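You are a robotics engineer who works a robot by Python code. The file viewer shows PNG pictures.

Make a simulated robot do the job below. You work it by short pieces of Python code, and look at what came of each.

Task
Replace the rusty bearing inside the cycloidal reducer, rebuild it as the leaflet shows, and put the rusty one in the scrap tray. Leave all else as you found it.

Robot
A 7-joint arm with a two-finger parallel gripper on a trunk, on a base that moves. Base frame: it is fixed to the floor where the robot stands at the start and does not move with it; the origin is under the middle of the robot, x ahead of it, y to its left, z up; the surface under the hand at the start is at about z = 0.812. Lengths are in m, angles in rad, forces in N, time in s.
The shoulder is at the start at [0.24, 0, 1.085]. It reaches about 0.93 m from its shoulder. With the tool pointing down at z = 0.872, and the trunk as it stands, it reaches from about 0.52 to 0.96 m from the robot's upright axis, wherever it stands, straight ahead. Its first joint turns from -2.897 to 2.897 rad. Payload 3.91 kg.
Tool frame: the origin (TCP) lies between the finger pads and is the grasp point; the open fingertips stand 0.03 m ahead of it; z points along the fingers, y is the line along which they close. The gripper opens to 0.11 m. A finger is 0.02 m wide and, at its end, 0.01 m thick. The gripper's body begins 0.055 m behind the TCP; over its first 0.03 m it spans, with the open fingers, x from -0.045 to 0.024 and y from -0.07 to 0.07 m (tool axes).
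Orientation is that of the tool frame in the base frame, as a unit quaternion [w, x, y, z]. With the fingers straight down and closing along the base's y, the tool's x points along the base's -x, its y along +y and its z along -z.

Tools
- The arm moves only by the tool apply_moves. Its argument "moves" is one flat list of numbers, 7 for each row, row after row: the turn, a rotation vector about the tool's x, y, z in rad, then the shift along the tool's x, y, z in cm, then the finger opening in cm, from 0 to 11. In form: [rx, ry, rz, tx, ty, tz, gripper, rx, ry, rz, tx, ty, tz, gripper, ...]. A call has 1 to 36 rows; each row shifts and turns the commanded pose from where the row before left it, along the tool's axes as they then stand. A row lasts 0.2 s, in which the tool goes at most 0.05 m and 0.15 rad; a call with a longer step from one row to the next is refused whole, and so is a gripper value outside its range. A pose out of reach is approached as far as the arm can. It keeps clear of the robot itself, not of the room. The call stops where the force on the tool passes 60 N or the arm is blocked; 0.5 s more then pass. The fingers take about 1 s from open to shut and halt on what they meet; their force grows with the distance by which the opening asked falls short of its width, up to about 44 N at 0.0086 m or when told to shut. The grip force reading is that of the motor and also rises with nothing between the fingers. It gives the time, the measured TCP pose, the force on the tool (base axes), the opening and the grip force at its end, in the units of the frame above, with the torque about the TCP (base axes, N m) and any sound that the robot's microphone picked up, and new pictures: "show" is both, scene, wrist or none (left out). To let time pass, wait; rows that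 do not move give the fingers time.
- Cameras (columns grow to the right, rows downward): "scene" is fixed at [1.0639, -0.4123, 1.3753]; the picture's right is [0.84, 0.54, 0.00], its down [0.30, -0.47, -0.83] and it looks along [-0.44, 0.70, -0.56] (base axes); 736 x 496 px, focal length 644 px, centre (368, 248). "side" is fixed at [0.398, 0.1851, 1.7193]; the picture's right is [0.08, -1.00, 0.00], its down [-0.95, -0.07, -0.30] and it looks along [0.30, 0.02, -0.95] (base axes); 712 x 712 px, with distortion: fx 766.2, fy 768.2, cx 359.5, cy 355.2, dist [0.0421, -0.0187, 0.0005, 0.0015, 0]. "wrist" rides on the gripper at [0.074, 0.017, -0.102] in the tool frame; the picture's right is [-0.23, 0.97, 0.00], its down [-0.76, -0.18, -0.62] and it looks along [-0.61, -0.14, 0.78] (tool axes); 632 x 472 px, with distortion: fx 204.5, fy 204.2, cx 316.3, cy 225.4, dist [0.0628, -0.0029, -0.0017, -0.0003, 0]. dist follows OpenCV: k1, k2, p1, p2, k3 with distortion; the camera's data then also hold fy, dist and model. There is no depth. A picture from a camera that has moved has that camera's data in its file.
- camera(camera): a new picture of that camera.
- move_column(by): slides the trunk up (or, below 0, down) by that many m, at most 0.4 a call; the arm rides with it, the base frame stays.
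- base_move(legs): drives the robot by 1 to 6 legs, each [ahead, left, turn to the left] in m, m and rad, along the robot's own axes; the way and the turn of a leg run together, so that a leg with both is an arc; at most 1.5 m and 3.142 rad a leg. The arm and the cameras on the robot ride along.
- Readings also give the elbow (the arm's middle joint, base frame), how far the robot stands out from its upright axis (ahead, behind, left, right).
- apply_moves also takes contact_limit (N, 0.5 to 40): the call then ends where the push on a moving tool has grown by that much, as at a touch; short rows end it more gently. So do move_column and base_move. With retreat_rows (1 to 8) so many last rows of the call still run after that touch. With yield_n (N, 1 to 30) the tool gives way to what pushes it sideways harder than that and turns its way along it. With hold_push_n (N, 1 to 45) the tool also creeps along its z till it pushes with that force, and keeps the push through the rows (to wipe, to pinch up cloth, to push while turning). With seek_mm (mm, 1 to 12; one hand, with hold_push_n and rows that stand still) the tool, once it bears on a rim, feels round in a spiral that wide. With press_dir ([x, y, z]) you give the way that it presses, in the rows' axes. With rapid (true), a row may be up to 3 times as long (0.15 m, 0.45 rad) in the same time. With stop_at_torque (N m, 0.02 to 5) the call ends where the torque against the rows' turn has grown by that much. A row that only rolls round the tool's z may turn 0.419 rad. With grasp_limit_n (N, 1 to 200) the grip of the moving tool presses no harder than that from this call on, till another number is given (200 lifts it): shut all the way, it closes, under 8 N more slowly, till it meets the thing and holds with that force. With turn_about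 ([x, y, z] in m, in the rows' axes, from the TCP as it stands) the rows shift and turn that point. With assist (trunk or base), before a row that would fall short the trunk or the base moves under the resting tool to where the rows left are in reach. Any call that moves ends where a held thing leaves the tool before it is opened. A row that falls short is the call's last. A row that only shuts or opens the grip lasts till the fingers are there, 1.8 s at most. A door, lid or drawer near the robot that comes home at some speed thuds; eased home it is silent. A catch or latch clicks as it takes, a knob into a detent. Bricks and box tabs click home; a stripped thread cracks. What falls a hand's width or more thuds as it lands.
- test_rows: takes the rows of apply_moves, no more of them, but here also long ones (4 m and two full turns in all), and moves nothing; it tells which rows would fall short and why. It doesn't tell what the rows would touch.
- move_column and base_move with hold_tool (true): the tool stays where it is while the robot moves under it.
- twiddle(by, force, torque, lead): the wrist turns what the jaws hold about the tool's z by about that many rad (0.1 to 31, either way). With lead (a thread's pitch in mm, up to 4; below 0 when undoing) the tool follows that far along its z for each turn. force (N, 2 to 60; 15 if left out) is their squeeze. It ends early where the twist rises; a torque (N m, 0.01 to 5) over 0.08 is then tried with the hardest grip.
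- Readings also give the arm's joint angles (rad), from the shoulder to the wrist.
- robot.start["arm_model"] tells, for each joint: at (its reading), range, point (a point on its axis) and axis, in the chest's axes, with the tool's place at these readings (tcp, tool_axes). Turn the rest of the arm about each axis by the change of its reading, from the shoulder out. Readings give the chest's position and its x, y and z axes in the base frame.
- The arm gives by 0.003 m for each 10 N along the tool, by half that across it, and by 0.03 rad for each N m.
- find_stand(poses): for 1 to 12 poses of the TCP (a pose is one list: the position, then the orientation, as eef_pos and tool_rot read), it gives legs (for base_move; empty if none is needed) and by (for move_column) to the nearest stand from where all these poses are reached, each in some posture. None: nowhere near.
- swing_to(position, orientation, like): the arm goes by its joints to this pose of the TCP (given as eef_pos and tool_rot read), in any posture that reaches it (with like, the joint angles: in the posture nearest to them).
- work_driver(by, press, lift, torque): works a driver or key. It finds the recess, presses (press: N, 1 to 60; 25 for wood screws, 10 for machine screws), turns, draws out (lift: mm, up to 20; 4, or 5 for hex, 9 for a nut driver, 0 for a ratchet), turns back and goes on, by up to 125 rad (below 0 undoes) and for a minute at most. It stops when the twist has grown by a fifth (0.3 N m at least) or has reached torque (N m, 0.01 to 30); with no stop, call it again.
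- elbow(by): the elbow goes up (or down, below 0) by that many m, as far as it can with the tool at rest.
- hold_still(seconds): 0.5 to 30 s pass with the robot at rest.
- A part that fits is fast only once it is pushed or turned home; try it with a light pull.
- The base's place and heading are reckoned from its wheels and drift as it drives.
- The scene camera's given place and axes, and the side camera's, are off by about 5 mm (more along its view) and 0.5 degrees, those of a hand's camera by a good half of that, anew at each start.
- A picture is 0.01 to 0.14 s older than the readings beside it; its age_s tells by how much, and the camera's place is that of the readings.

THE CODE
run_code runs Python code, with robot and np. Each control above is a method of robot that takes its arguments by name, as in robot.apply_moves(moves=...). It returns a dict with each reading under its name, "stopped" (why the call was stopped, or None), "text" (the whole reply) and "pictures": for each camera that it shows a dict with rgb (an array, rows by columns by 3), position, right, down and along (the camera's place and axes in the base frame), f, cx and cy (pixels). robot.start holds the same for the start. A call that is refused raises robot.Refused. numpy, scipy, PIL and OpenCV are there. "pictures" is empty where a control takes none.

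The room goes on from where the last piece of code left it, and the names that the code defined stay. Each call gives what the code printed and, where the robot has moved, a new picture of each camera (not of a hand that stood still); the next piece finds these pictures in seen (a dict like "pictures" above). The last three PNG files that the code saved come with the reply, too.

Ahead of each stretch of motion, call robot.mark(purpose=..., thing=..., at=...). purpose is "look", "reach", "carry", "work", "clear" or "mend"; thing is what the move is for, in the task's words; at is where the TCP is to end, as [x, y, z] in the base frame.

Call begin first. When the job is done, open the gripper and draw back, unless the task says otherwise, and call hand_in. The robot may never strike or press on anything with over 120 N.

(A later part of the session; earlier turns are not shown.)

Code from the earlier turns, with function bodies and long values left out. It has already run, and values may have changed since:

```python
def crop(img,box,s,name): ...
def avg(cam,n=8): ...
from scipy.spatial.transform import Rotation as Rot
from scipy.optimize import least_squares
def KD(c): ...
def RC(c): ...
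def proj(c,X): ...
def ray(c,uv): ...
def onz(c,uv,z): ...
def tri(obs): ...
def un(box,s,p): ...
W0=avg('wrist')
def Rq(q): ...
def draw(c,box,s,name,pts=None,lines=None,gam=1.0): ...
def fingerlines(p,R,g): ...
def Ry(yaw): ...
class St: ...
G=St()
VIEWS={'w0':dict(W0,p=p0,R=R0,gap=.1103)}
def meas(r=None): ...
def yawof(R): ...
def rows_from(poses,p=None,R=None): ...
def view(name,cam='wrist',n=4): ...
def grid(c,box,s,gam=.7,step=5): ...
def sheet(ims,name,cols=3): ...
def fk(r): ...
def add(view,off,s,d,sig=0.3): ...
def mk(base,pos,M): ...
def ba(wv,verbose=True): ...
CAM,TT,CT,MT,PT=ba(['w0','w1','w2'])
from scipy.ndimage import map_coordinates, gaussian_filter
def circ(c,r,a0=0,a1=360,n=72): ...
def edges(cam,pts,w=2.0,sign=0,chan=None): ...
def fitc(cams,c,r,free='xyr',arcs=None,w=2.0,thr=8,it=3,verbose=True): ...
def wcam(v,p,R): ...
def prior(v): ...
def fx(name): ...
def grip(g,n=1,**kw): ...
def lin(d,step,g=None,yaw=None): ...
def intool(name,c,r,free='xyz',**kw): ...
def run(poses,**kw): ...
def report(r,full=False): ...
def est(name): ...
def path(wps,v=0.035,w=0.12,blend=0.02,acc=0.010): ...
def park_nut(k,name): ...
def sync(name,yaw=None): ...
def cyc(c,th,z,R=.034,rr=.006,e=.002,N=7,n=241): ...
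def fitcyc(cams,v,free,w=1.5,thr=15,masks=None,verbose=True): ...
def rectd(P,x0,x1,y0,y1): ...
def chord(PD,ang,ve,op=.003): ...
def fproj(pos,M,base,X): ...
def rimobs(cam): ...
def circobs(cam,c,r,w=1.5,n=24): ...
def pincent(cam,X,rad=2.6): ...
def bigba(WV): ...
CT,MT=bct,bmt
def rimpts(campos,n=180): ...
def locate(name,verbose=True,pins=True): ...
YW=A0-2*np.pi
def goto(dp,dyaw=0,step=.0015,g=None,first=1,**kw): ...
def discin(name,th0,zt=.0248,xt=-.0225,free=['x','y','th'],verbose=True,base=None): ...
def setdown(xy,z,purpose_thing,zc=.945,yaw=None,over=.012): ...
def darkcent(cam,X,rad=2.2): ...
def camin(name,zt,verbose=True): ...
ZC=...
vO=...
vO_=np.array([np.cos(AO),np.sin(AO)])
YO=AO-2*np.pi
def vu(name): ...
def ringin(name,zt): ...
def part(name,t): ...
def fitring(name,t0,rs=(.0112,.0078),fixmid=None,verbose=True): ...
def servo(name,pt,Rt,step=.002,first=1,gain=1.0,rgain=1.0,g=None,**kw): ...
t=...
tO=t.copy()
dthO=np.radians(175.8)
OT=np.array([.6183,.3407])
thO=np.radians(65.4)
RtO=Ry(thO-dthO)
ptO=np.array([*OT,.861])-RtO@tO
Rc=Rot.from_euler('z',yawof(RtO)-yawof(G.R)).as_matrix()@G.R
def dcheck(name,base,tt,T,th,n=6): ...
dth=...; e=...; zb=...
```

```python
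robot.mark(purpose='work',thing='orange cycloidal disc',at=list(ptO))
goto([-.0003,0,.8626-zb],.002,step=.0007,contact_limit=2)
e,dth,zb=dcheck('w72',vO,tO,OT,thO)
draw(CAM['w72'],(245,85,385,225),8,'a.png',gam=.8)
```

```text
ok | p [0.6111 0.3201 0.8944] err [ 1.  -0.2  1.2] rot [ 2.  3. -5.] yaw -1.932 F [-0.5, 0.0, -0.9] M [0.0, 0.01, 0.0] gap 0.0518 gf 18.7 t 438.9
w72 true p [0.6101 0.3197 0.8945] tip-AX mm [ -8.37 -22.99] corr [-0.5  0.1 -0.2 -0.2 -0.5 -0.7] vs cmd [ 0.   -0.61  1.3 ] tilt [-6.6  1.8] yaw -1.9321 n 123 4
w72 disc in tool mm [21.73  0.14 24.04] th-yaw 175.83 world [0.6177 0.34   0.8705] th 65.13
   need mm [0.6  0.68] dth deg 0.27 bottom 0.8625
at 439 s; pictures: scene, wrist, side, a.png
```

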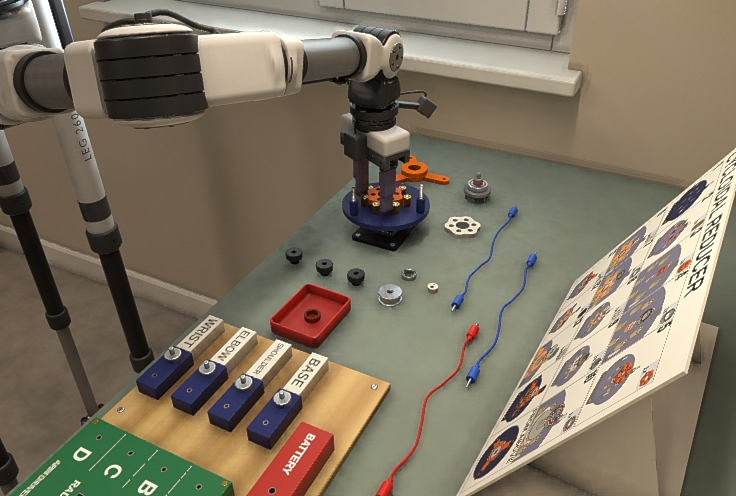

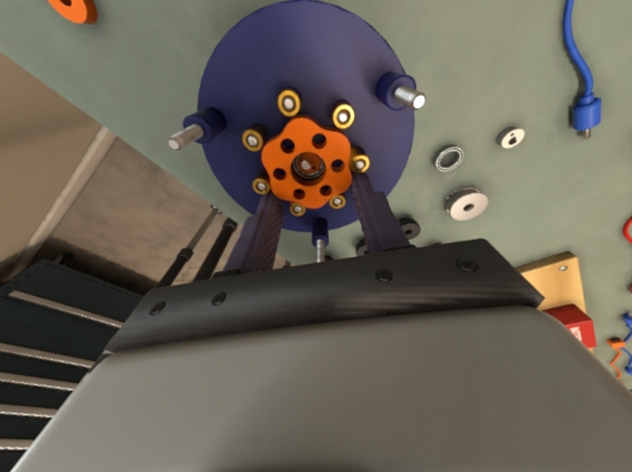

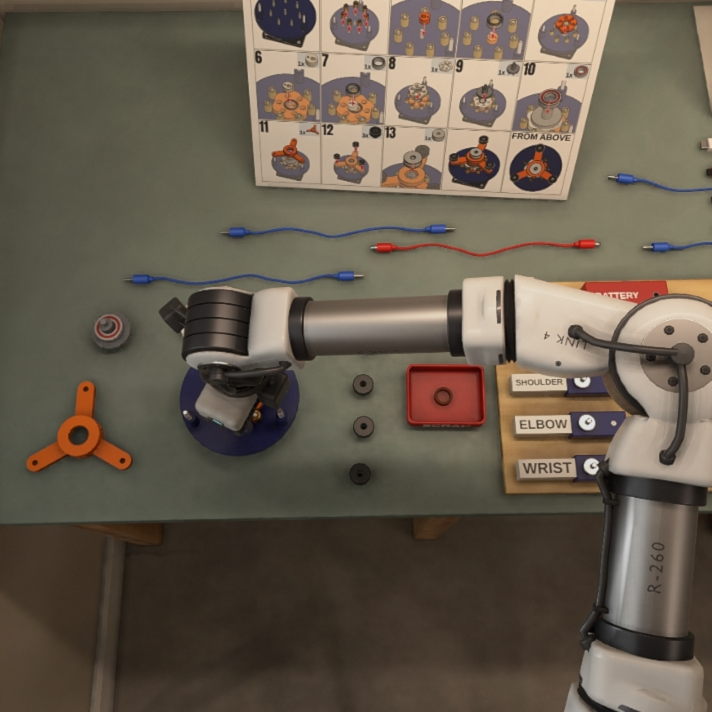

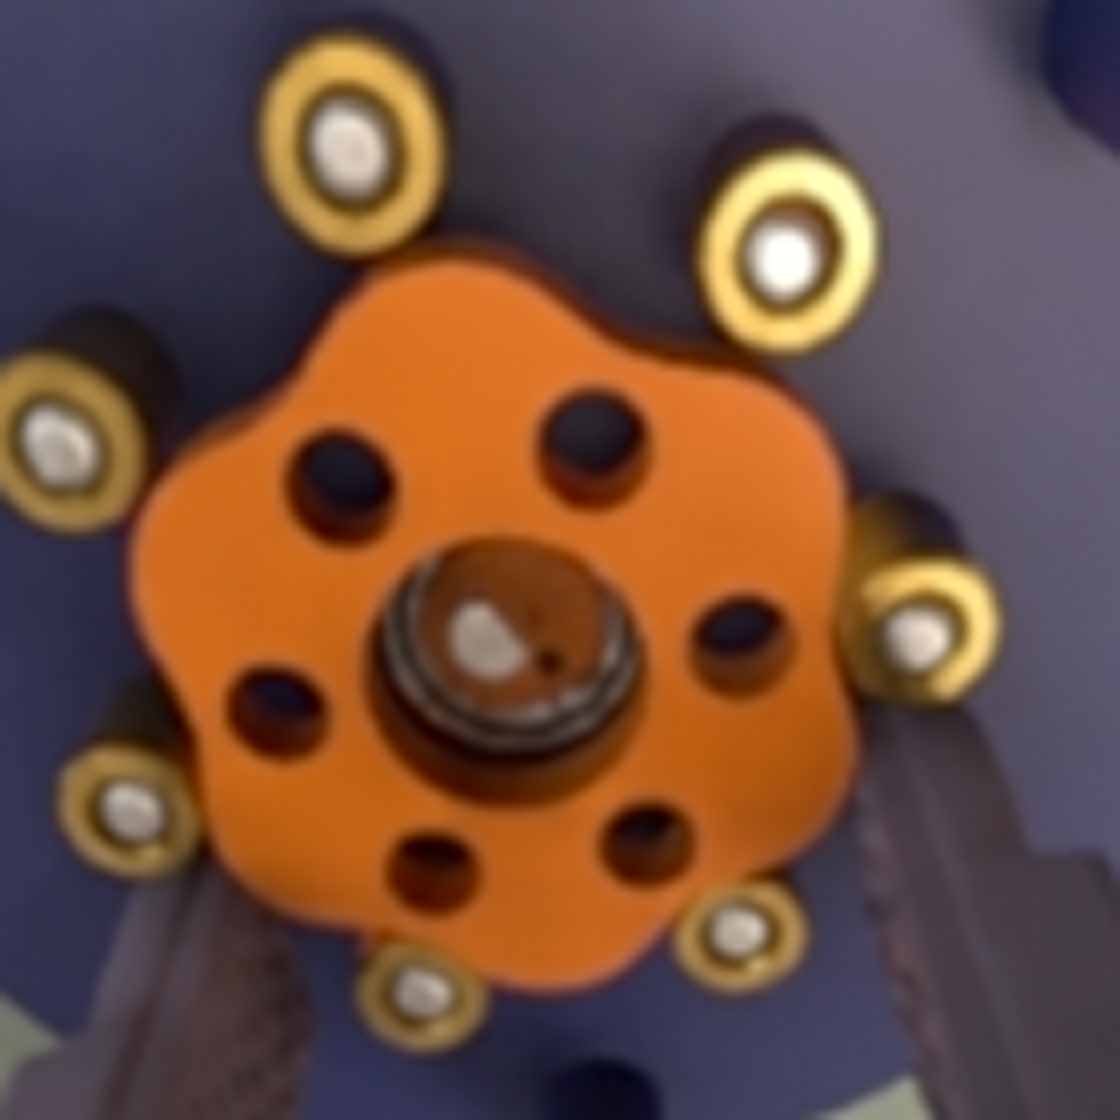

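```python
cb_,_=fitc([CAM['w72']],[.6185,.3405,.861],.0110,'xy',arcs=[[(170,330)]],w=1.0)
cb2,_=fitc([fx('s65')],[.6185,.3405,.861],.0111,'xy',w=1.0)
OT=np.array([.6184,.3406])
run([(G.p+[.0005,.0005,0],G.R.copy(),G.g)]*2,contact_limit=3)
e,dth,zb=dcheck('w73',vO,tO,OT,thO)
if np.linalg.norm(e)<.0004:
    goto([*(e*.4),.8515-zb],step=.0007,contact_limit=2.5)
    e,dth,zb=dcheck('w74',vO,tO,OT,thO)
    draw(CAM['w74'],(245,85,385,225),8,'a.png',gam=.8)
```

```text
circle [0.6182 0.3404 0.861 ] r 0.01100 med px 0.09 n 29
circle [0.6186 0.3405 0.861 ] r 0.01110 med px 0.20 n 72
ok | p [0.6108 0.32   0.8942] err [ 0.2 -0.8  1. ] rot [ 2.  3. -7.] yaw -1.933 F [0.9, -0.1, -0.2] M [-0.02, 0.01, 0.02] gap 0.0518 gf 18.7 t 439.5
w73 true p [0.6107 0.3201 0.8943] tip-AX mm [ -7.8  -22.64] corr [ 0.5 -0.5 -0.2 -0.2 -0.5 -0.4] vs cmd [ 0.1  -0.76  1.06] tilt [-7.5  1.8] yaw -1.9331 n 127 3
w73 disc in tool mm [21.74  0.12 24.04] th-yaw 175.82 world [0.6183 0.3404 0.8702] th 65.06
   need mm [0.11 0.22] dth deg 0.34 bottom 0.8622
STOP | p [0.6107 0.3204 0.8855] err [ 0.1 -0.5 -0. ] rot [ 2.  3. -7.] yaw -1.933 F [-0.2, 0.4, 0.3] M [0.01, 0.02, 0.0] gap 0.0518 gf 19.3 t 443.1
    ["stopped in row 15: the force on the tool changed by as much as was asked; the commanded pose now lies on the row's line, as far along as the tool got"]
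w74 true p [0.6109 0.32   0.885 ] tip-AX mm [ -7.53 -22.69] corr [ 1.  -0.5 -0.4  0.3 -0.5 -1. ] vs cmd [ 0.3  -0.89 -0.55] tilt [-6.7  1.9] yaw -1.9335 n 119 3
w74 disc in tool mm [21.74  0.14 24.04] th-yaw 175.73 world [0.6186 0.3403 0.8609] th 64.95
   need mm [-0.18  0.27] dth deg 0.45 bottom 0.8529
at 443 s; pictures: scene, wrist, side, a.png
```

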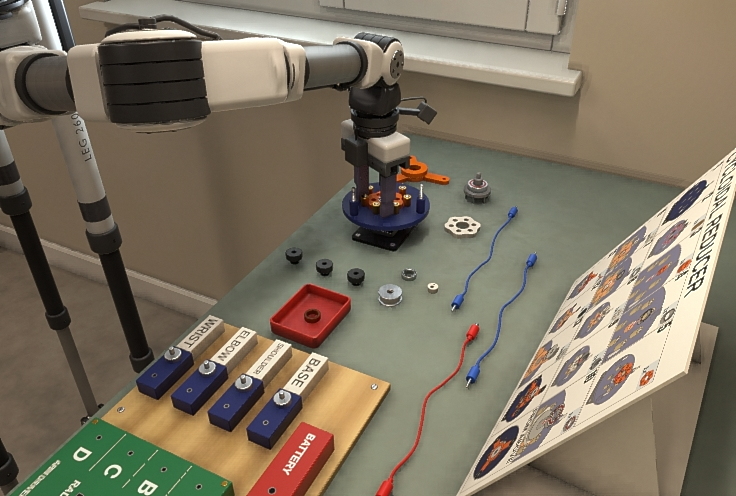

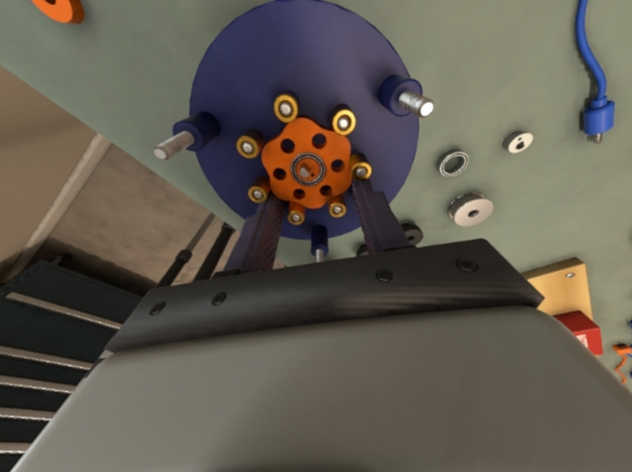

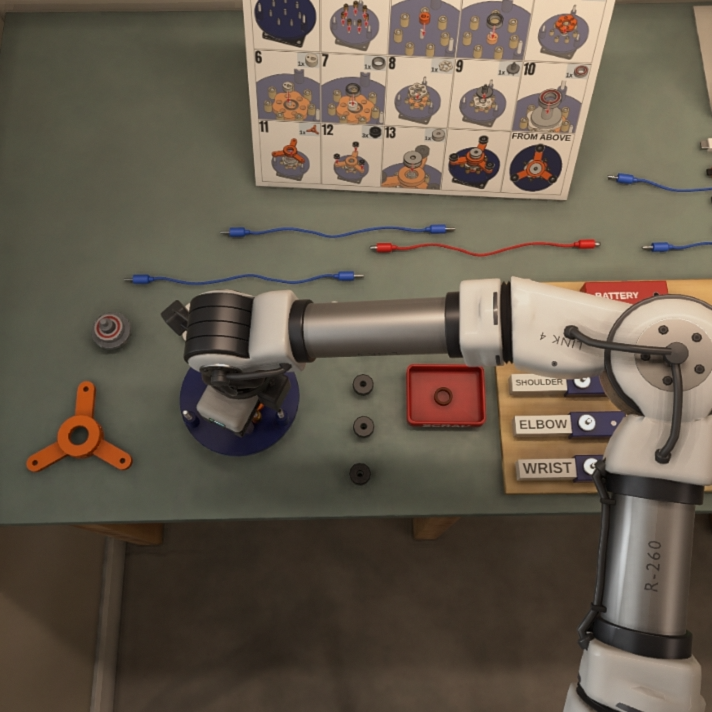

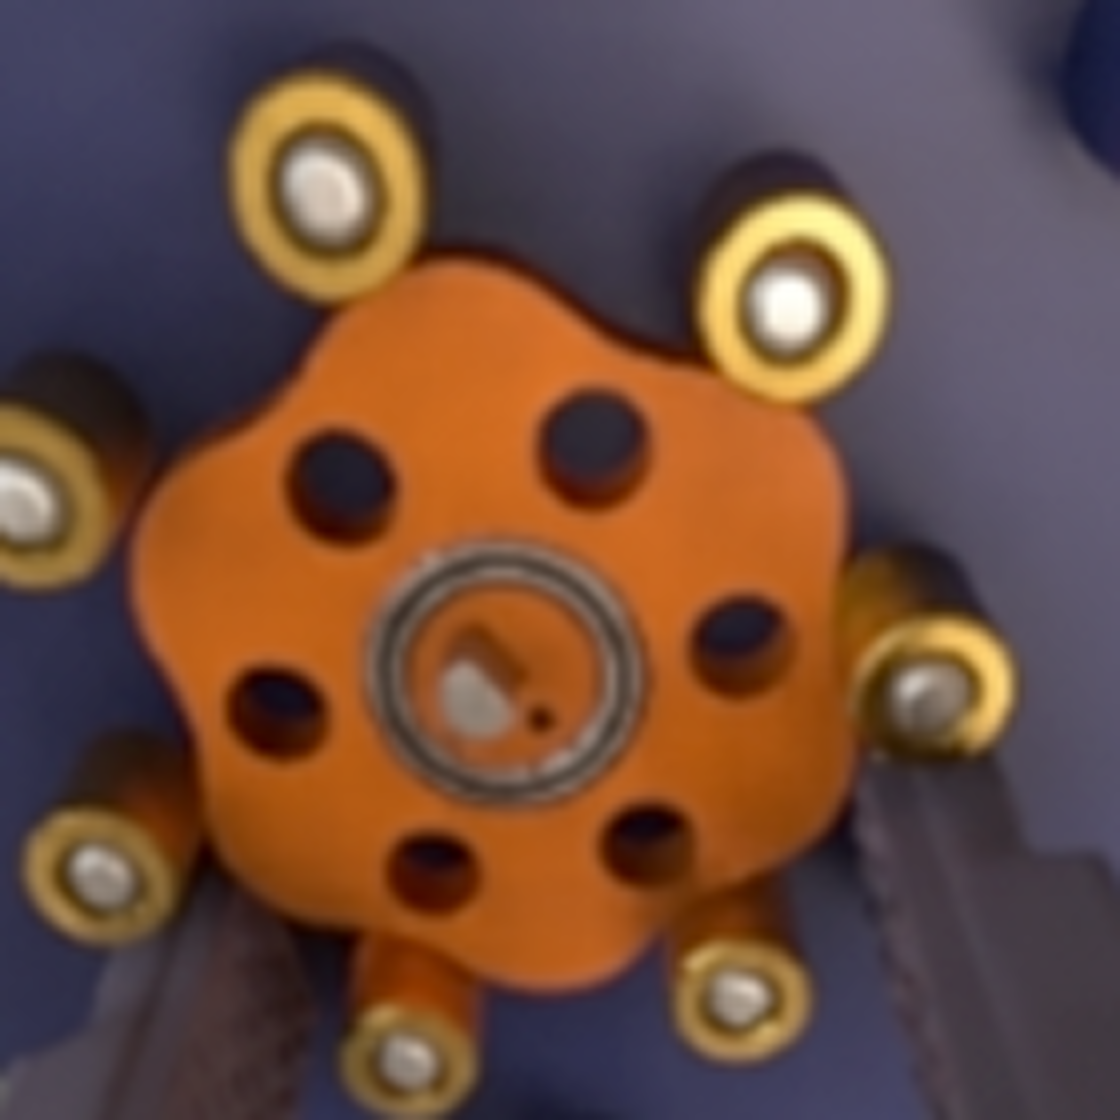

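```python
robot.mark(purpose='clear',thing='orange cycloidal disc',at=[*ptO[:2],0.92])
grip(6.0)
CMS2=np.array([.7568,.2440])
robot.mark(purpose='reach',thing='white eccentric cam',at=[*CMS2,0.832])
q=G.p+[*(.002*vO_),.004]
run(path([(q,None,None),((*q[:2],.925),None,None),((.64,.31,.947),YO+.1,2.4),((*CMS2,.942),YW,None),((*CMS2,.843),YW,None)],blend=.015,acc=.008,v=.03))
view('w75',n=6);p,R=est('w75');view('s75','side',8)
s75=fx('s75')
vO2,_=fitcyc([s75],vO,['x','y','th'],thr=10)
c_,a_=camin('w75',p[2]-.8070)
draw(s75,(210,365,270,425),16,'a.png',gam=.8)
```

```text
ok | p [0.6107 0.3204 0.8855] err [ 0.1 -0.5 -0. ] rot [ 2.  3. -7.] yaw -1.933 F [1.0, -0.2, 0.5] M [0.02, -0.02, 0.0] gap 0.06 gf 0.2 t 443.9
    ['mean force: [-0.06, 0.25, 0.26]']
ok | p [0.757  0.2427 0.8428] err [ 0.2 -1.3 -0.2] rot [ 1. -1. -2.] yaw -1.476 F [-0.6, 1.4, 0.6] M [0.02, -0.01, 0.02] gap 0.0248 gf 0.1 t 447.1
{'x': 0.61871, 'y': 0.34034, 'z': 0.86106, 'th': 65.05124, 'rr': 0.0063, 'e': 0.002} med 0.1 228
w75 cam in tool [ 1.83 -0.31 35.33] world [0.7564 0.244  0.807 ] dot in tool [ 5.71 -0.16 35.34] dot angle 93.2 rel -2.3
at 447 s; pictures: scene, wrist, side, a.png
```

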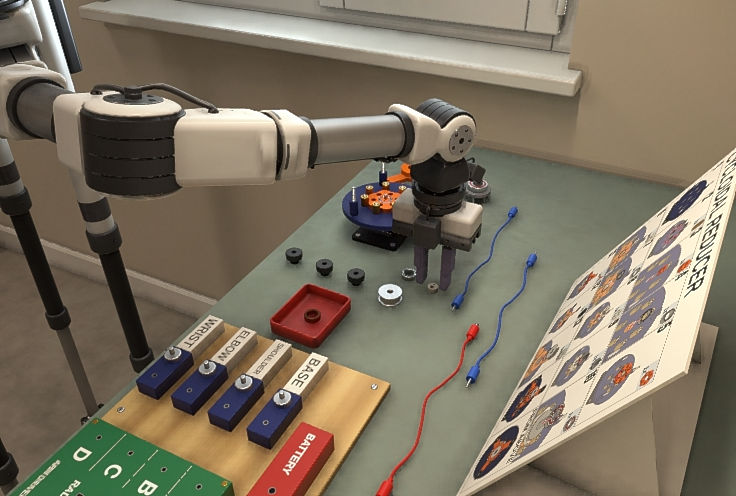

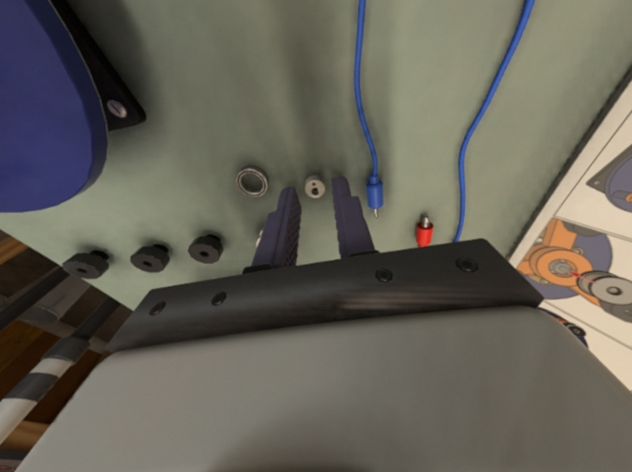

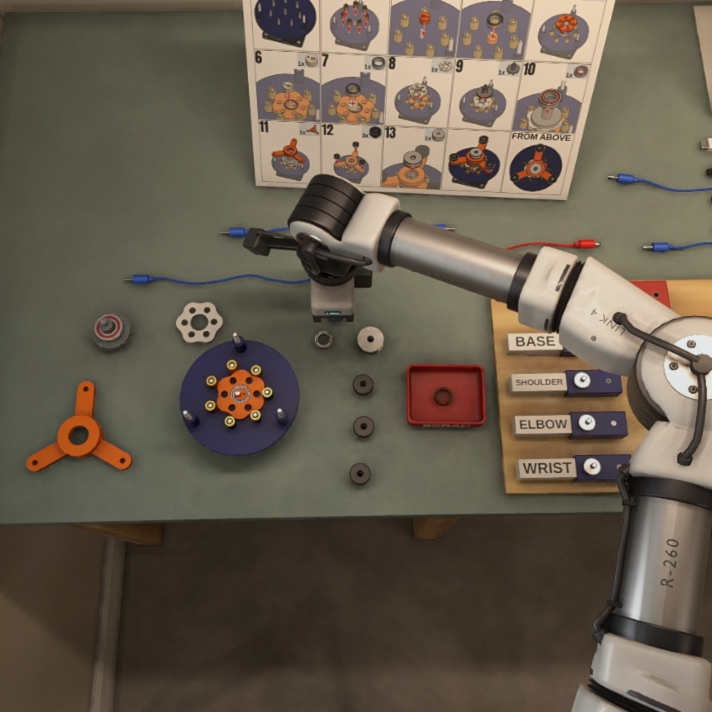

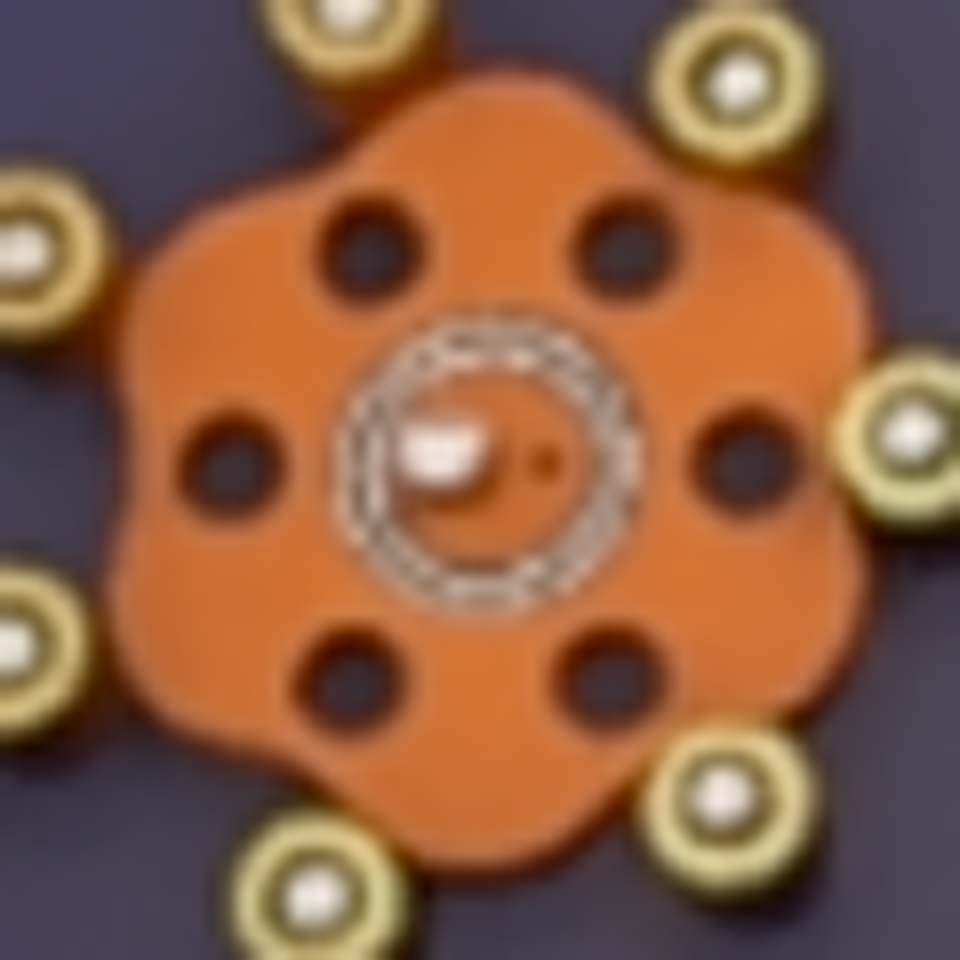

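```python
d=G.R@[.0014,-.0003,0]
goto([d[0],d[1],-.0105],step=.002,contact_limit=3)
view('w76',n=6);p,R=est('w76');camin('w76',p[2]-.8070)
grip(0,grasp_limit_n=25)
view('w77',n=8);p,R=est('w77');ZC2=p[2]-.8070;camin('w77',ZC2)
# compare the cam's image with the one taken when it was drawn off
def reg(a,b,c=(315,196),h=8,s=8):
    A=VIEWS[a]['rgb'].astype(np.float32).mean(2);B=VIEWS[b]['rgb'].astype(np.float32).mean(2)
    yy,xx=np.mgrid[-h:h+.01:.25,-h:h+.01:.25];m=xx**2+yy**2<h*h;xx,yy=xx[m],yy[m]
    va=map_coordinates(A,[c[1]+yy,c[0]+xx],order=3)
    def f(x):
        cs,sn=np.cos(x[2]),np.sin(x[2])
        return map_coordinates(B,[c[1]+x[1]+sn*xx+cs*yy,c[0]+x[0]+cs*xx-sn*yy],order=3)*x[3]+x[4]-va
    r=least_squares(f,[0,0,0,1,0],x_scale=[.3,.3,.05,.1,5]);print(a,b,'shift px',r.x[:2].round(2),'rot deg %.1f'%np.degrees(r.x[2]),'rms',np.std(r.fun).round(1))
reg('w45','w77',h=7);reg('w44','w45',h=7);reg('w45','w46',h=7)
sheet([draw(CAM[n],(295,175,335,215),13,None,gam=.7) for n in ['w44','w45','w77']],'a.png',3)
```

```text
ok | p [0.7561 0.2447 0.833 ] err [-0.3 -0.7  0.5] rot [ 3. -3. -2.] yaw -1.476 F [-0.4, 0.8, 0.3] M [0.01, 0.01, 0.0] gap 0.0248 gf 0.0 t 448.7
w76 cam in tool [-0.53  0.8  25.47] world [0.7566 0.244  0.807 ] dot in tool [ 3.4   0.84 25.48] dot angle 94.8 rel -0.7
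ok | p [0.7562 0.2447 0.8329] err [-0.2 -0.7  0.4] rot [ 3. -3. -2.] yaw -1.476 F [-0.8, 0.6, 0.0] M [0.0, 0.01, 0.01] gap 0.0138 gf 24.0 t 449.9
    ['mean force: [-0.01, -0.07, 0.14]']
w77 cam in tool [-1.04 -0.06 25.42] world [0.7559 0.2435 0.807 ] dot in tool [ 3.02 -0.14 25.42] dot angle 96.6 rel 1.2
w45 w77 shift px [0.29 1.17] rot deg -0.1 rms 4.1
w44 w45 shift px [ 0.03 -0.12] rot deg -0.7 rms 5.3
w45 w46 shift px [0. 0.] rot deg -0.1 rms 3.5
at 450 s; pictures: scene, wrist, side, a.png
```

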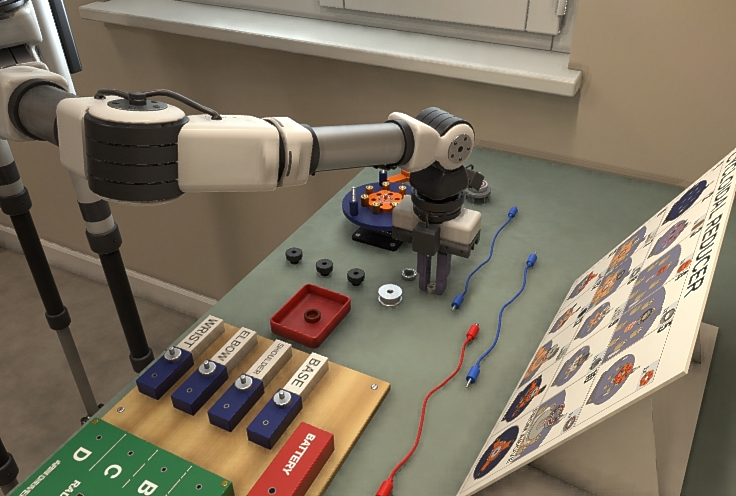

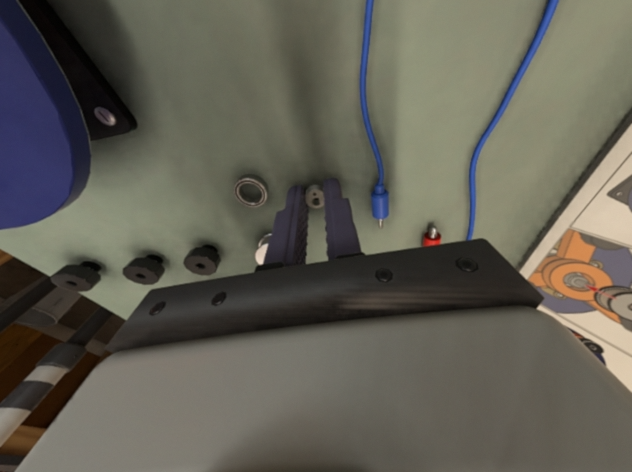

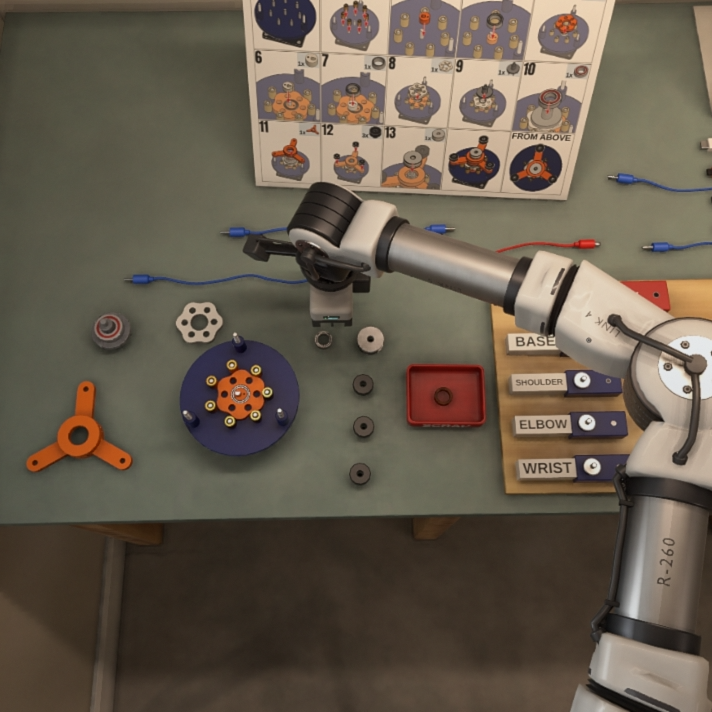

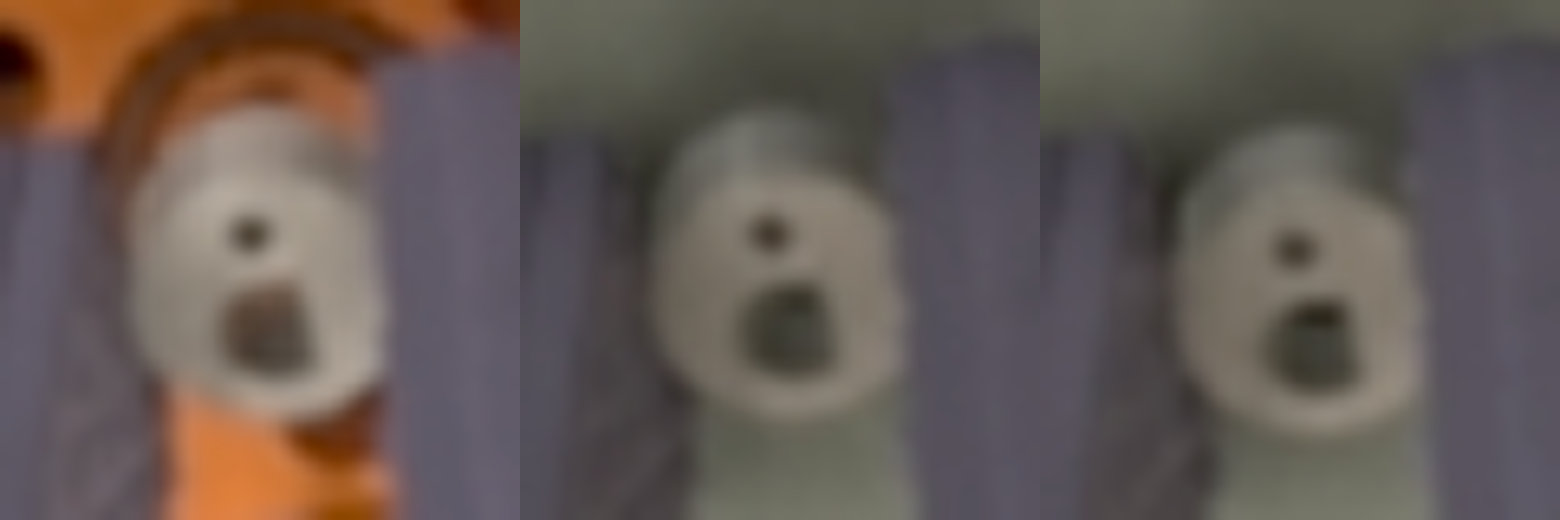

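```python
def match(a,b,uv,uv2,h=7):
    A=gaussian_filter(VIEWS[a]['rgb'].astype(float),(.5,.5,0));B=gaussian_filter(VIEWS[b]['rgb'].astype(float),(.5,.5,0))
    yy,xx=np.mgrid[-h:h+1,-h:h+1];xx=xx.ravel();yy=yy.ravel()
    S=lambda I,c:np.concatenate([map_coordinates(I[...,k],[c[1]+yy,c[0]+xx],order=3) for k in range(3)])
    va=S(A,uv); r=least_squares(lambda x:S(B,uv2+x[:2])*x[2]+x[3]-va,[0,0,1,0],x_scale=[.3,.3,.1,5],loss='soft_l1',f_scale=4)
    return uv2+r.x[:2]
def relpose(a,b,feats):
    ca=CAM[a];pb,Rb=TT[b]
    X=np.array([onz(ca,f[:2],f[2]) for f in feats])
    U=np.array([match(a,b,np.array(f[:2],float),proj(CAM[b],x)[0],f[3]) for f,x in zip(feats,X)])
    def f(x):
        R=Rot.from_rotvec(x[3:]).as_matrix()@Rb;p=pb+x[:3]
        return np.r_[((fproj(p+R@CT,MT@R.T,W0,X)-U)/.15).ravel(),x[:3]/.001,x[3:]/.002]
    s=least_squares(f,np.zeros(6),x_scale=.001,loss='soft_l1');sd=np.sqrt(np.diag(np.linalg.inv(s.jac.T@s.jac)))
    R=Rot.from_rotvec(s.x[3:]).as_matrix()@Rb;p=pb+s.x[:3]
    print('corr',(s.x*1000).round(2),'sd',(sd*1000).round(2),'res',(s.fun[:-6]*.15).round(2)); print('dp',((p-TT[a][0])*1000).round(2))
    return p,R
pp,RR=relpose('w45','w77',[(249,191,.807,17),(379,202,.805,12),(431,235,.805,10),(100,114,.805,10),(201,260,.815,14),(142,268,.815,14),(74,276,.815,14),(560,270,.82,14)])
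ZC2=ZC+pp[2]-TT['w45'][0][2];print(ZC2)
camin('w77',ZC2);camin('w45',ZC);camin('w44',ZC);camin('w43',ZC)
```

```text
corr [ 0.55 -0.34 -0.26 -0.45 -1.55 -0.31] sd [0.07 0.05 0.06 0.94 0.4  0.38] res [-0.05 -0.08  0.06 -0.07  0.02  0.07  0.01  0.16  0.01 -0.06 -0.01 -0.08 -0.04  0.02 -0.    0.02]
dp [-0.9   0.96  0.23]
0.02495934775369546
w77 cam in tool [-0.75  0.03 24.96] world [0.756  0.2438 0.8075] dot in tool [ 3.28 -0.08 24.97] dot angle 97.0 rel 1.6
w45 cam in tool [ 0.44  0.1  24.73] world [0.7575 0.2436 0.8072] dot in tool [ 4.44 -0.07 24.72] dot angle 98.1 rel 2.5
w44 cam in tool [ 0.23  0.08 24.73] world [0.6181 0.3443 0.8825] dot in tool [ 4.4  -0.05 24.72] dot angle 97.4 rel 1.9
w43 cam in tool [ 0.05  0.12 24.73] world [0.6179 0.3443 0.8687] dot in tool [ 4.39 -0.06 24.72] dot angle 97.9 rel 2.4
at 450 s; pictures: none, as the robot has not moved
```

```python
tC=np.array([-.00092,.00006,ZC2]); CT_=np.array([.6180,.3444])
pt=np.array([*CT_,.8687])-Ry(YW)@tC;print(pt)
robot.mark(purpose='carry',thing='white eccentric cam',at=list(pt))
run(path([((*G.p[:2],.90),None,None),((.742,.256,.945),None,None),((*(pt[:2]+[-.0002,.0003]),.945),None,None),((*(pt[:2]+[-.0002,.0003]),.9065),None,None)],blend=.02,acc=.008,v=.03))
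def pcheck(name,tt,T,h=.008,n=6):
    view(name,n=n);p,R=locate(name);c=p+R@(tt+[0,0,h]);e=T-c[:2]
    print('   need mm',(e*1000).round(2),'bottom %.4f'%c[2]);return e,c[2]
e,zb=pcheck('w78',tC,CT_)
camin('w78',ZC2)
draw(CAM['w78'],(290,165,345,220),16,'a.png',gam=.7)
```

```text
[0.6179 0.3453 0.8937]
ok | p [0.6176 0.3442 0.9052] err [-0.1 -1.4 -1.3] rot [-0.  3. -3.] yaw -1.477 F [0.3, 0.1, 0.5] M [-0.02, -0.05, -0.02] gap 0.0138 gf 25.1 t 453.0
w78 true p [0.6177 0.3452 0.9067] tip-AX mm [-0.65  2.52] corr [ 0.5  0.9  1.5 -0.1 -0.1  0.1] vs cmd [ 0.   -0.37  0.25] tilt [-2.5  0.8] yaw -1.4766 n 138 2
   need mm [0.28 0.04] bottom 0.8738
w78 cam in tool [-0.94  0.13 24.96] world [0.6178 0.3443 0.8818] dot in tool [ 3.28 -0.08 24.96] dot angle 98.2 rel 2.8
at 453 s; pictures: scene, wrist, side, a.png
```

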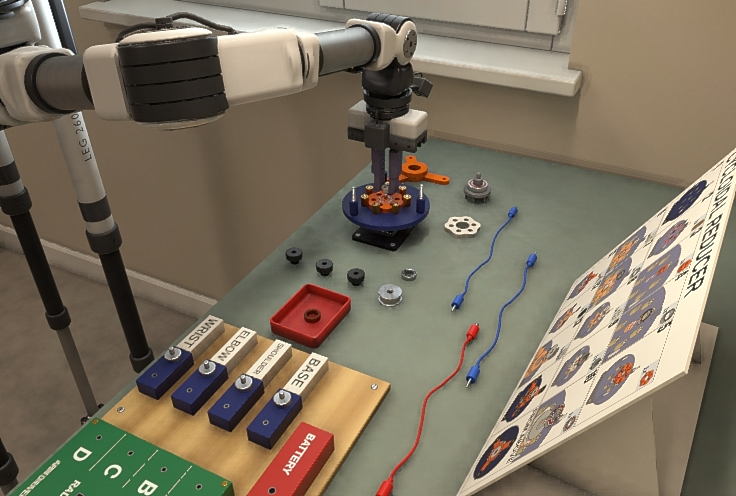

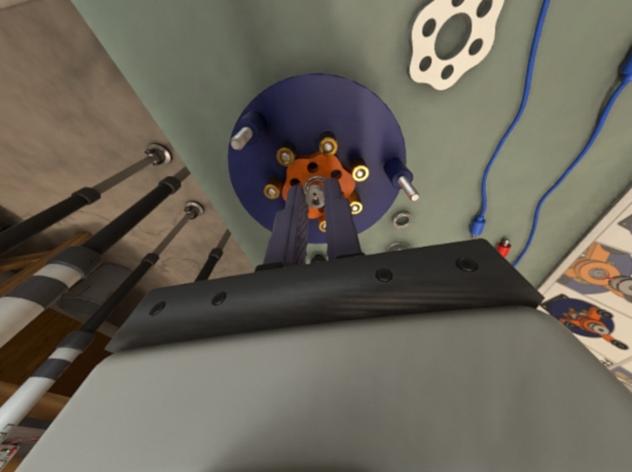

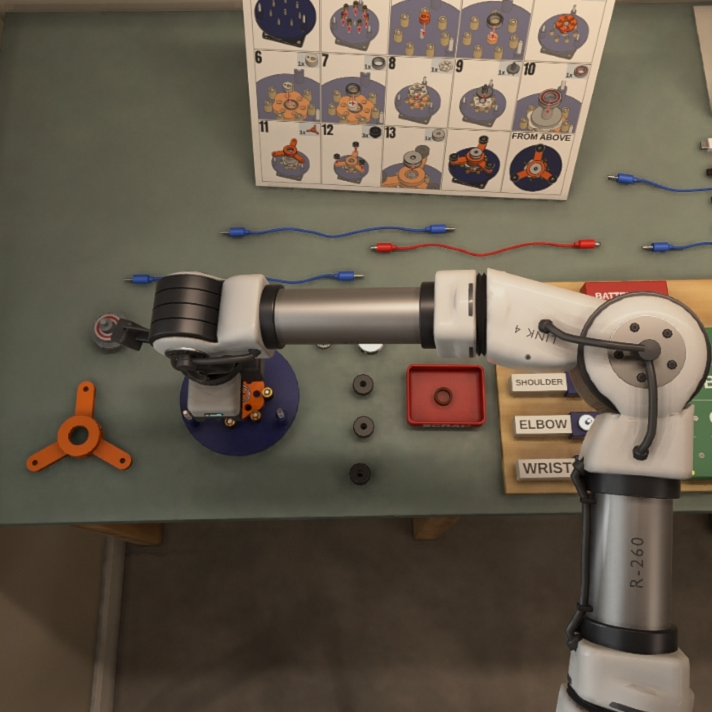

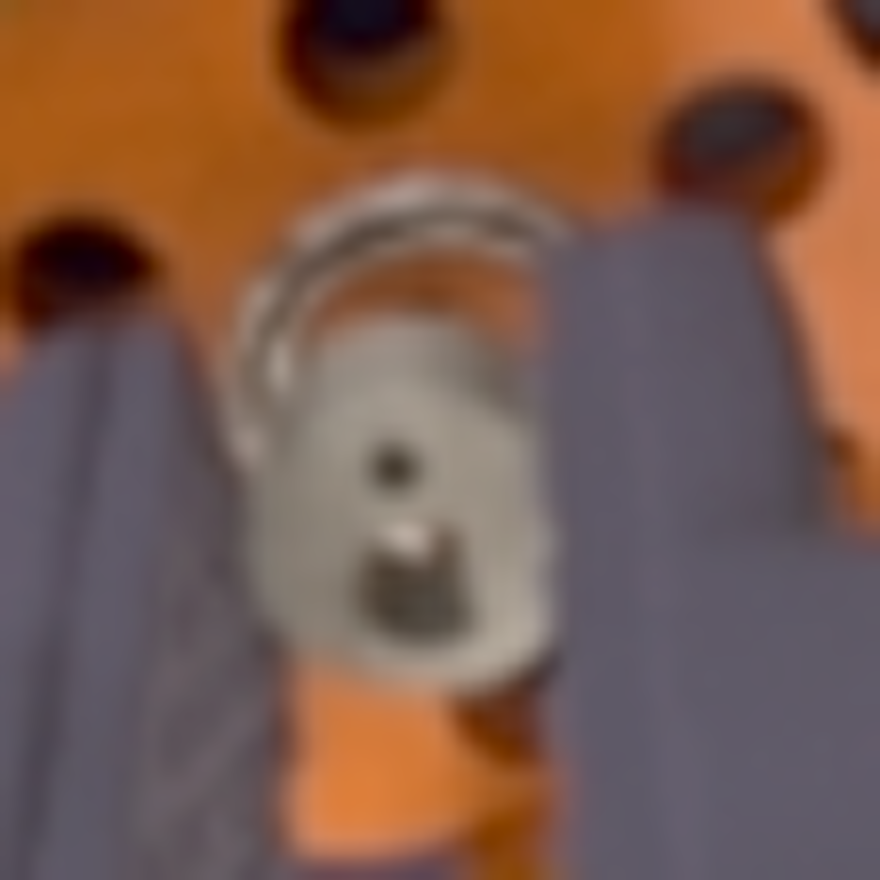

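```python
goto([.00015,0,.8698-zb],step=.001,contact_limit=2)
e,zb=pcheck('w79',tC,CT_)
if np.linalg.norm(e)>.0003 and not G.last['stopped']:
    run([(G.p+[*(e*.8),0],G.R.copy(),G.g)]*2)
    e,zb=pcheck('w80',tC,CT_)
if np.linalg.norm(e)<.00033:
    robot.mark(purpose='work',thing='white eccentric cam',at=list(pt))
    goto([0,0,.8592-zb],step=.0007,contact_limit=2.5)
    e,zb=pcheck('w81',tC,CT_);camin('w81',ZC2)
    draw(CAM['w81'],(290,165,345,220),16,'a.png',gam=.7)
```

```text
ok | p [0.6172 0.3443 0.9033] err [-0.6 -1.3  0.8] rot [-0.  3. -3.] yaw -1.477 F [0.5, 0.1, -0.4] M [-0.03, 0.03, 0.0] gap 0.0138 gf 24.2 t 454.1
w79 true p [0.6177 0.3453 0.903 ] tip-AX mm [-0.61  2.58] corr [-0.1  1.   0.3 -0.3  0.1  0.1] vs cmd [-0.12 -0.28  0.51] tilt [-2.1  0. ] yaw -1.4759 n 138 1
   need mm [ 0.24 -0.02] bottom 0.8701
STOP | p [0.6189 0.346  0.8939] err [1.1 0.4 0. ] rot [-0.  3. -3.] yaw -1.477 F [-0.6, 0.6, 0.2] M [-0.02, 0.0, -0.01] gap 0.0138 gf 24.7 t 457.3
    ["stopped in row 14: the force on the tool changed by as much as was asked; the commanded pose now lies on the row's line, as far along as the tool got"]
w81 true p [0.618  0.3453 0.8936] tip-AX mm [-0.27  2.52] corr [-0.5 -0.  -0.2 -0.4  0.2  0.2] vs cmd [ 0.22 -0.34 -0.32] tilt [-2.   0.1] yaw -1.4757 n 137 1
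   need mm [-0.1   0.04] bottom 0.8606
w81 cam in tool [-1.78  0.33 24.96] world [0.6185 0.3435 0.8686] dot in tool [ 3.24 -0.09 24.96] dot angle 100.2 rel 4.8
at 457 s; pictures: scene, wrist, side, a.png
```

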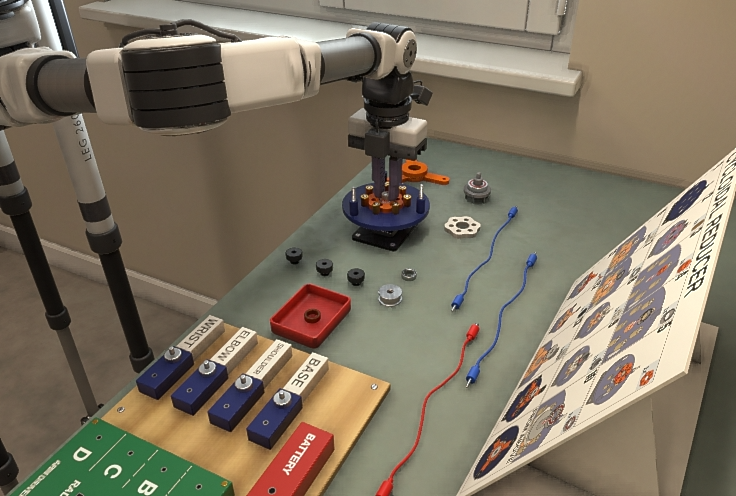

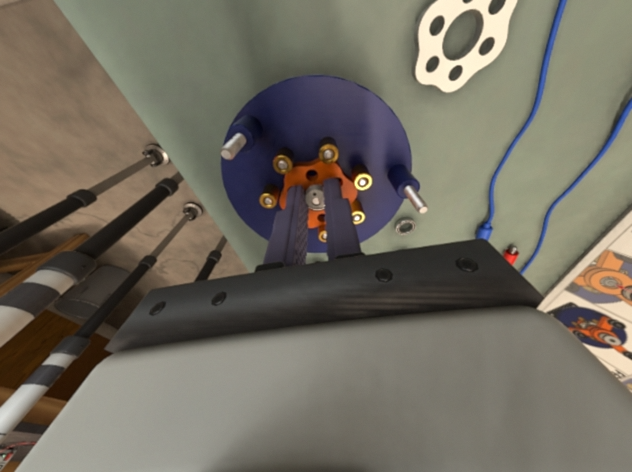

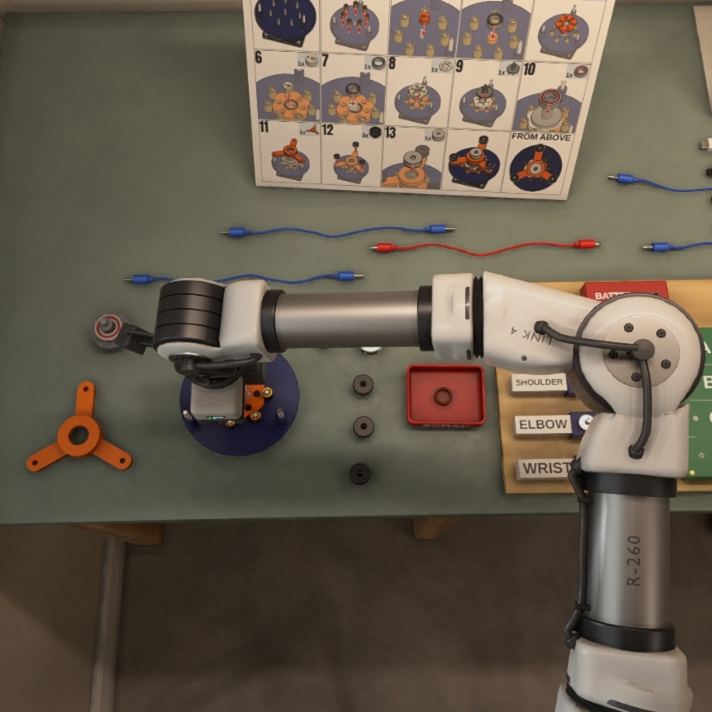

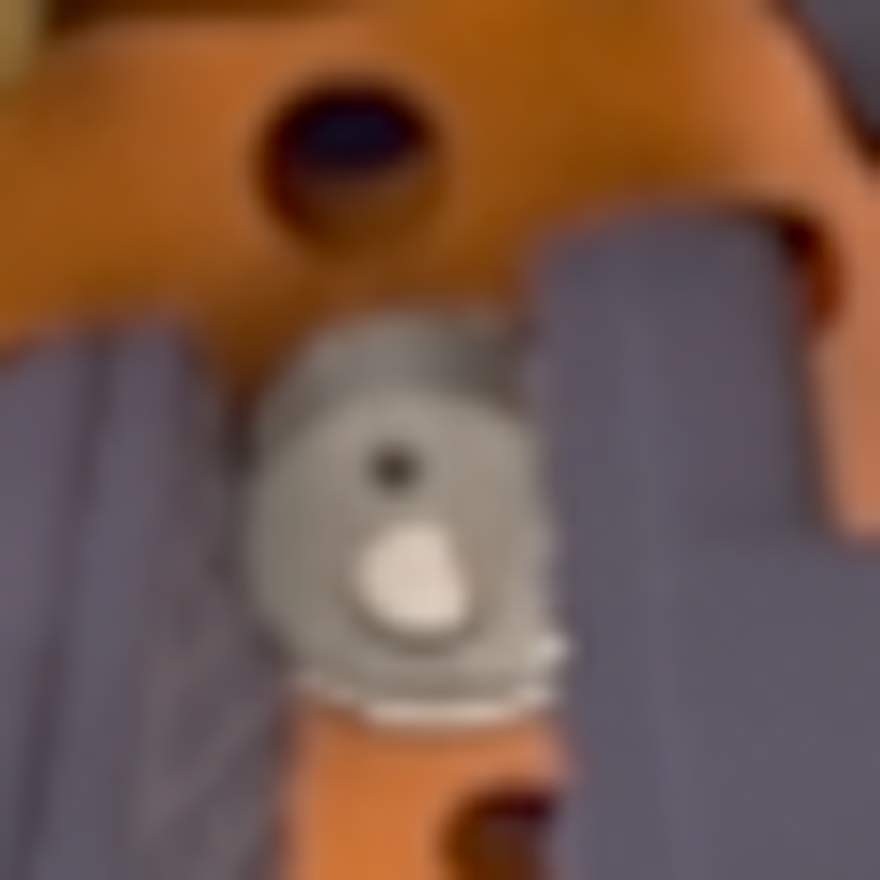

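```python
robot.mark(purpose='clear',thing='white eccentric cam',at=[*CT_,0.92])
grip(2.8)
view('w82',n=6);p,R=locate('w82');camin('w82',p[2]-.8687)
U2=np.array([.7120,.2548])
robot.mark(purpose='reach',thing='upper (good) bearing',at=[*U2,0.832])
run(path([((*G.p[:2],.943),None,None),((*U2,.94),None,None),((*U2,.843),None,None)],blend=.02,acc=.009,v=.03))
view('w83',n=6);p,R=est('w83');view('s83','side',8)
s83=fx('s83');cC2,_=fitc([s83],[*CT_,.8687],.0076,'xy',arcs=[[(0,150)]],w=1.2)
t=ringin('w83',p[2]-.8070)
d=G.R@[t[0]*.8,t[1]*.8,0]
goto([d[0],d[1],-.0107],step=.002,contact_limit=3)
grip(0,grasp_limit_n=28)
view('w84',n=8);p,R=est('w84');print(p[2]-.8070)
ringin('w84',p[2]-.8070)
draw(s83,(210,365,270,425),16,'a.png',gam=.8)
```

```text
ok | p [0.6189 0.346  0.8939] err [1.1 0.4 0. ] rot [-0.  3. -3.] yaw -1.477 F [0.7, 0.0, 0.2] M [0.01, -0.02, 0.01] gap 0.0278 gf 0.1 t 458.1
    ['mean force: [-0.32, -0.08, -0.02]']
w82 true p [0.6181 0.3453 0.8935] tip-AX mm [-0.21  2.5 ] corr [-0.5 -0.  -0.2 -0.4  0.2  0.3] vs cmd [ 0.28 -0.36 -0.34] tilt [-2.1  0.1] yaw -1.4756 n 134 2
w82 cam in tool [-1.23  0.69 24.85] world [0.6188 0.3441 0.8687] dot in tool [ 3.35 -0.07 24.85] dot angle 104.8 rel 9.4
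ok | p [0.7125 0.2553 0.8422] err [ 0.5  0.5 -0.8] rot [-0.  3. -3.] yaw -1.477 F [-0.2, 0.1, -0.2] M [0.02, 0.01, -0.01] gap 0.0278 gf 0.1 t 461.2
circle [0.6181 0.3443 0.8687] r 0.00760 med px 0.01 n 30
  in tool mm [-1.46 -0.45 36.02]
  in tool mm [-1.37 -0.41 36.02]
ok | p [0.7119 0.2528 0.8322] err [ 0.1 -0.8 -0.1] rot [-0.  3. -3.] yaw -1.477 F [-0.5, -0.5, 0.7] M [0.0, 0.01, 0.01] gap 0.0278 gf 0.0 t 462.7
ok | p [0.712  0.2527 0.8322] err [ 0.2 -0.9 -0.1] rot [-0.  3. -3.] yaw -1.477 F [0.2, 0.4, 0.5] M [0.01, 0.02, -0.01] gap 0.0216 gf 25.3 t 463.7
    ['mean force: [0.02, -0.12, -0.06]']
0.02505760613521102
  in tool mm [ 0.81 -0.07 25.06]
  in tool mm [ 0.9  -0.04 25.06]
at 464 s; pictures: scene, wrist, side, a.png
```

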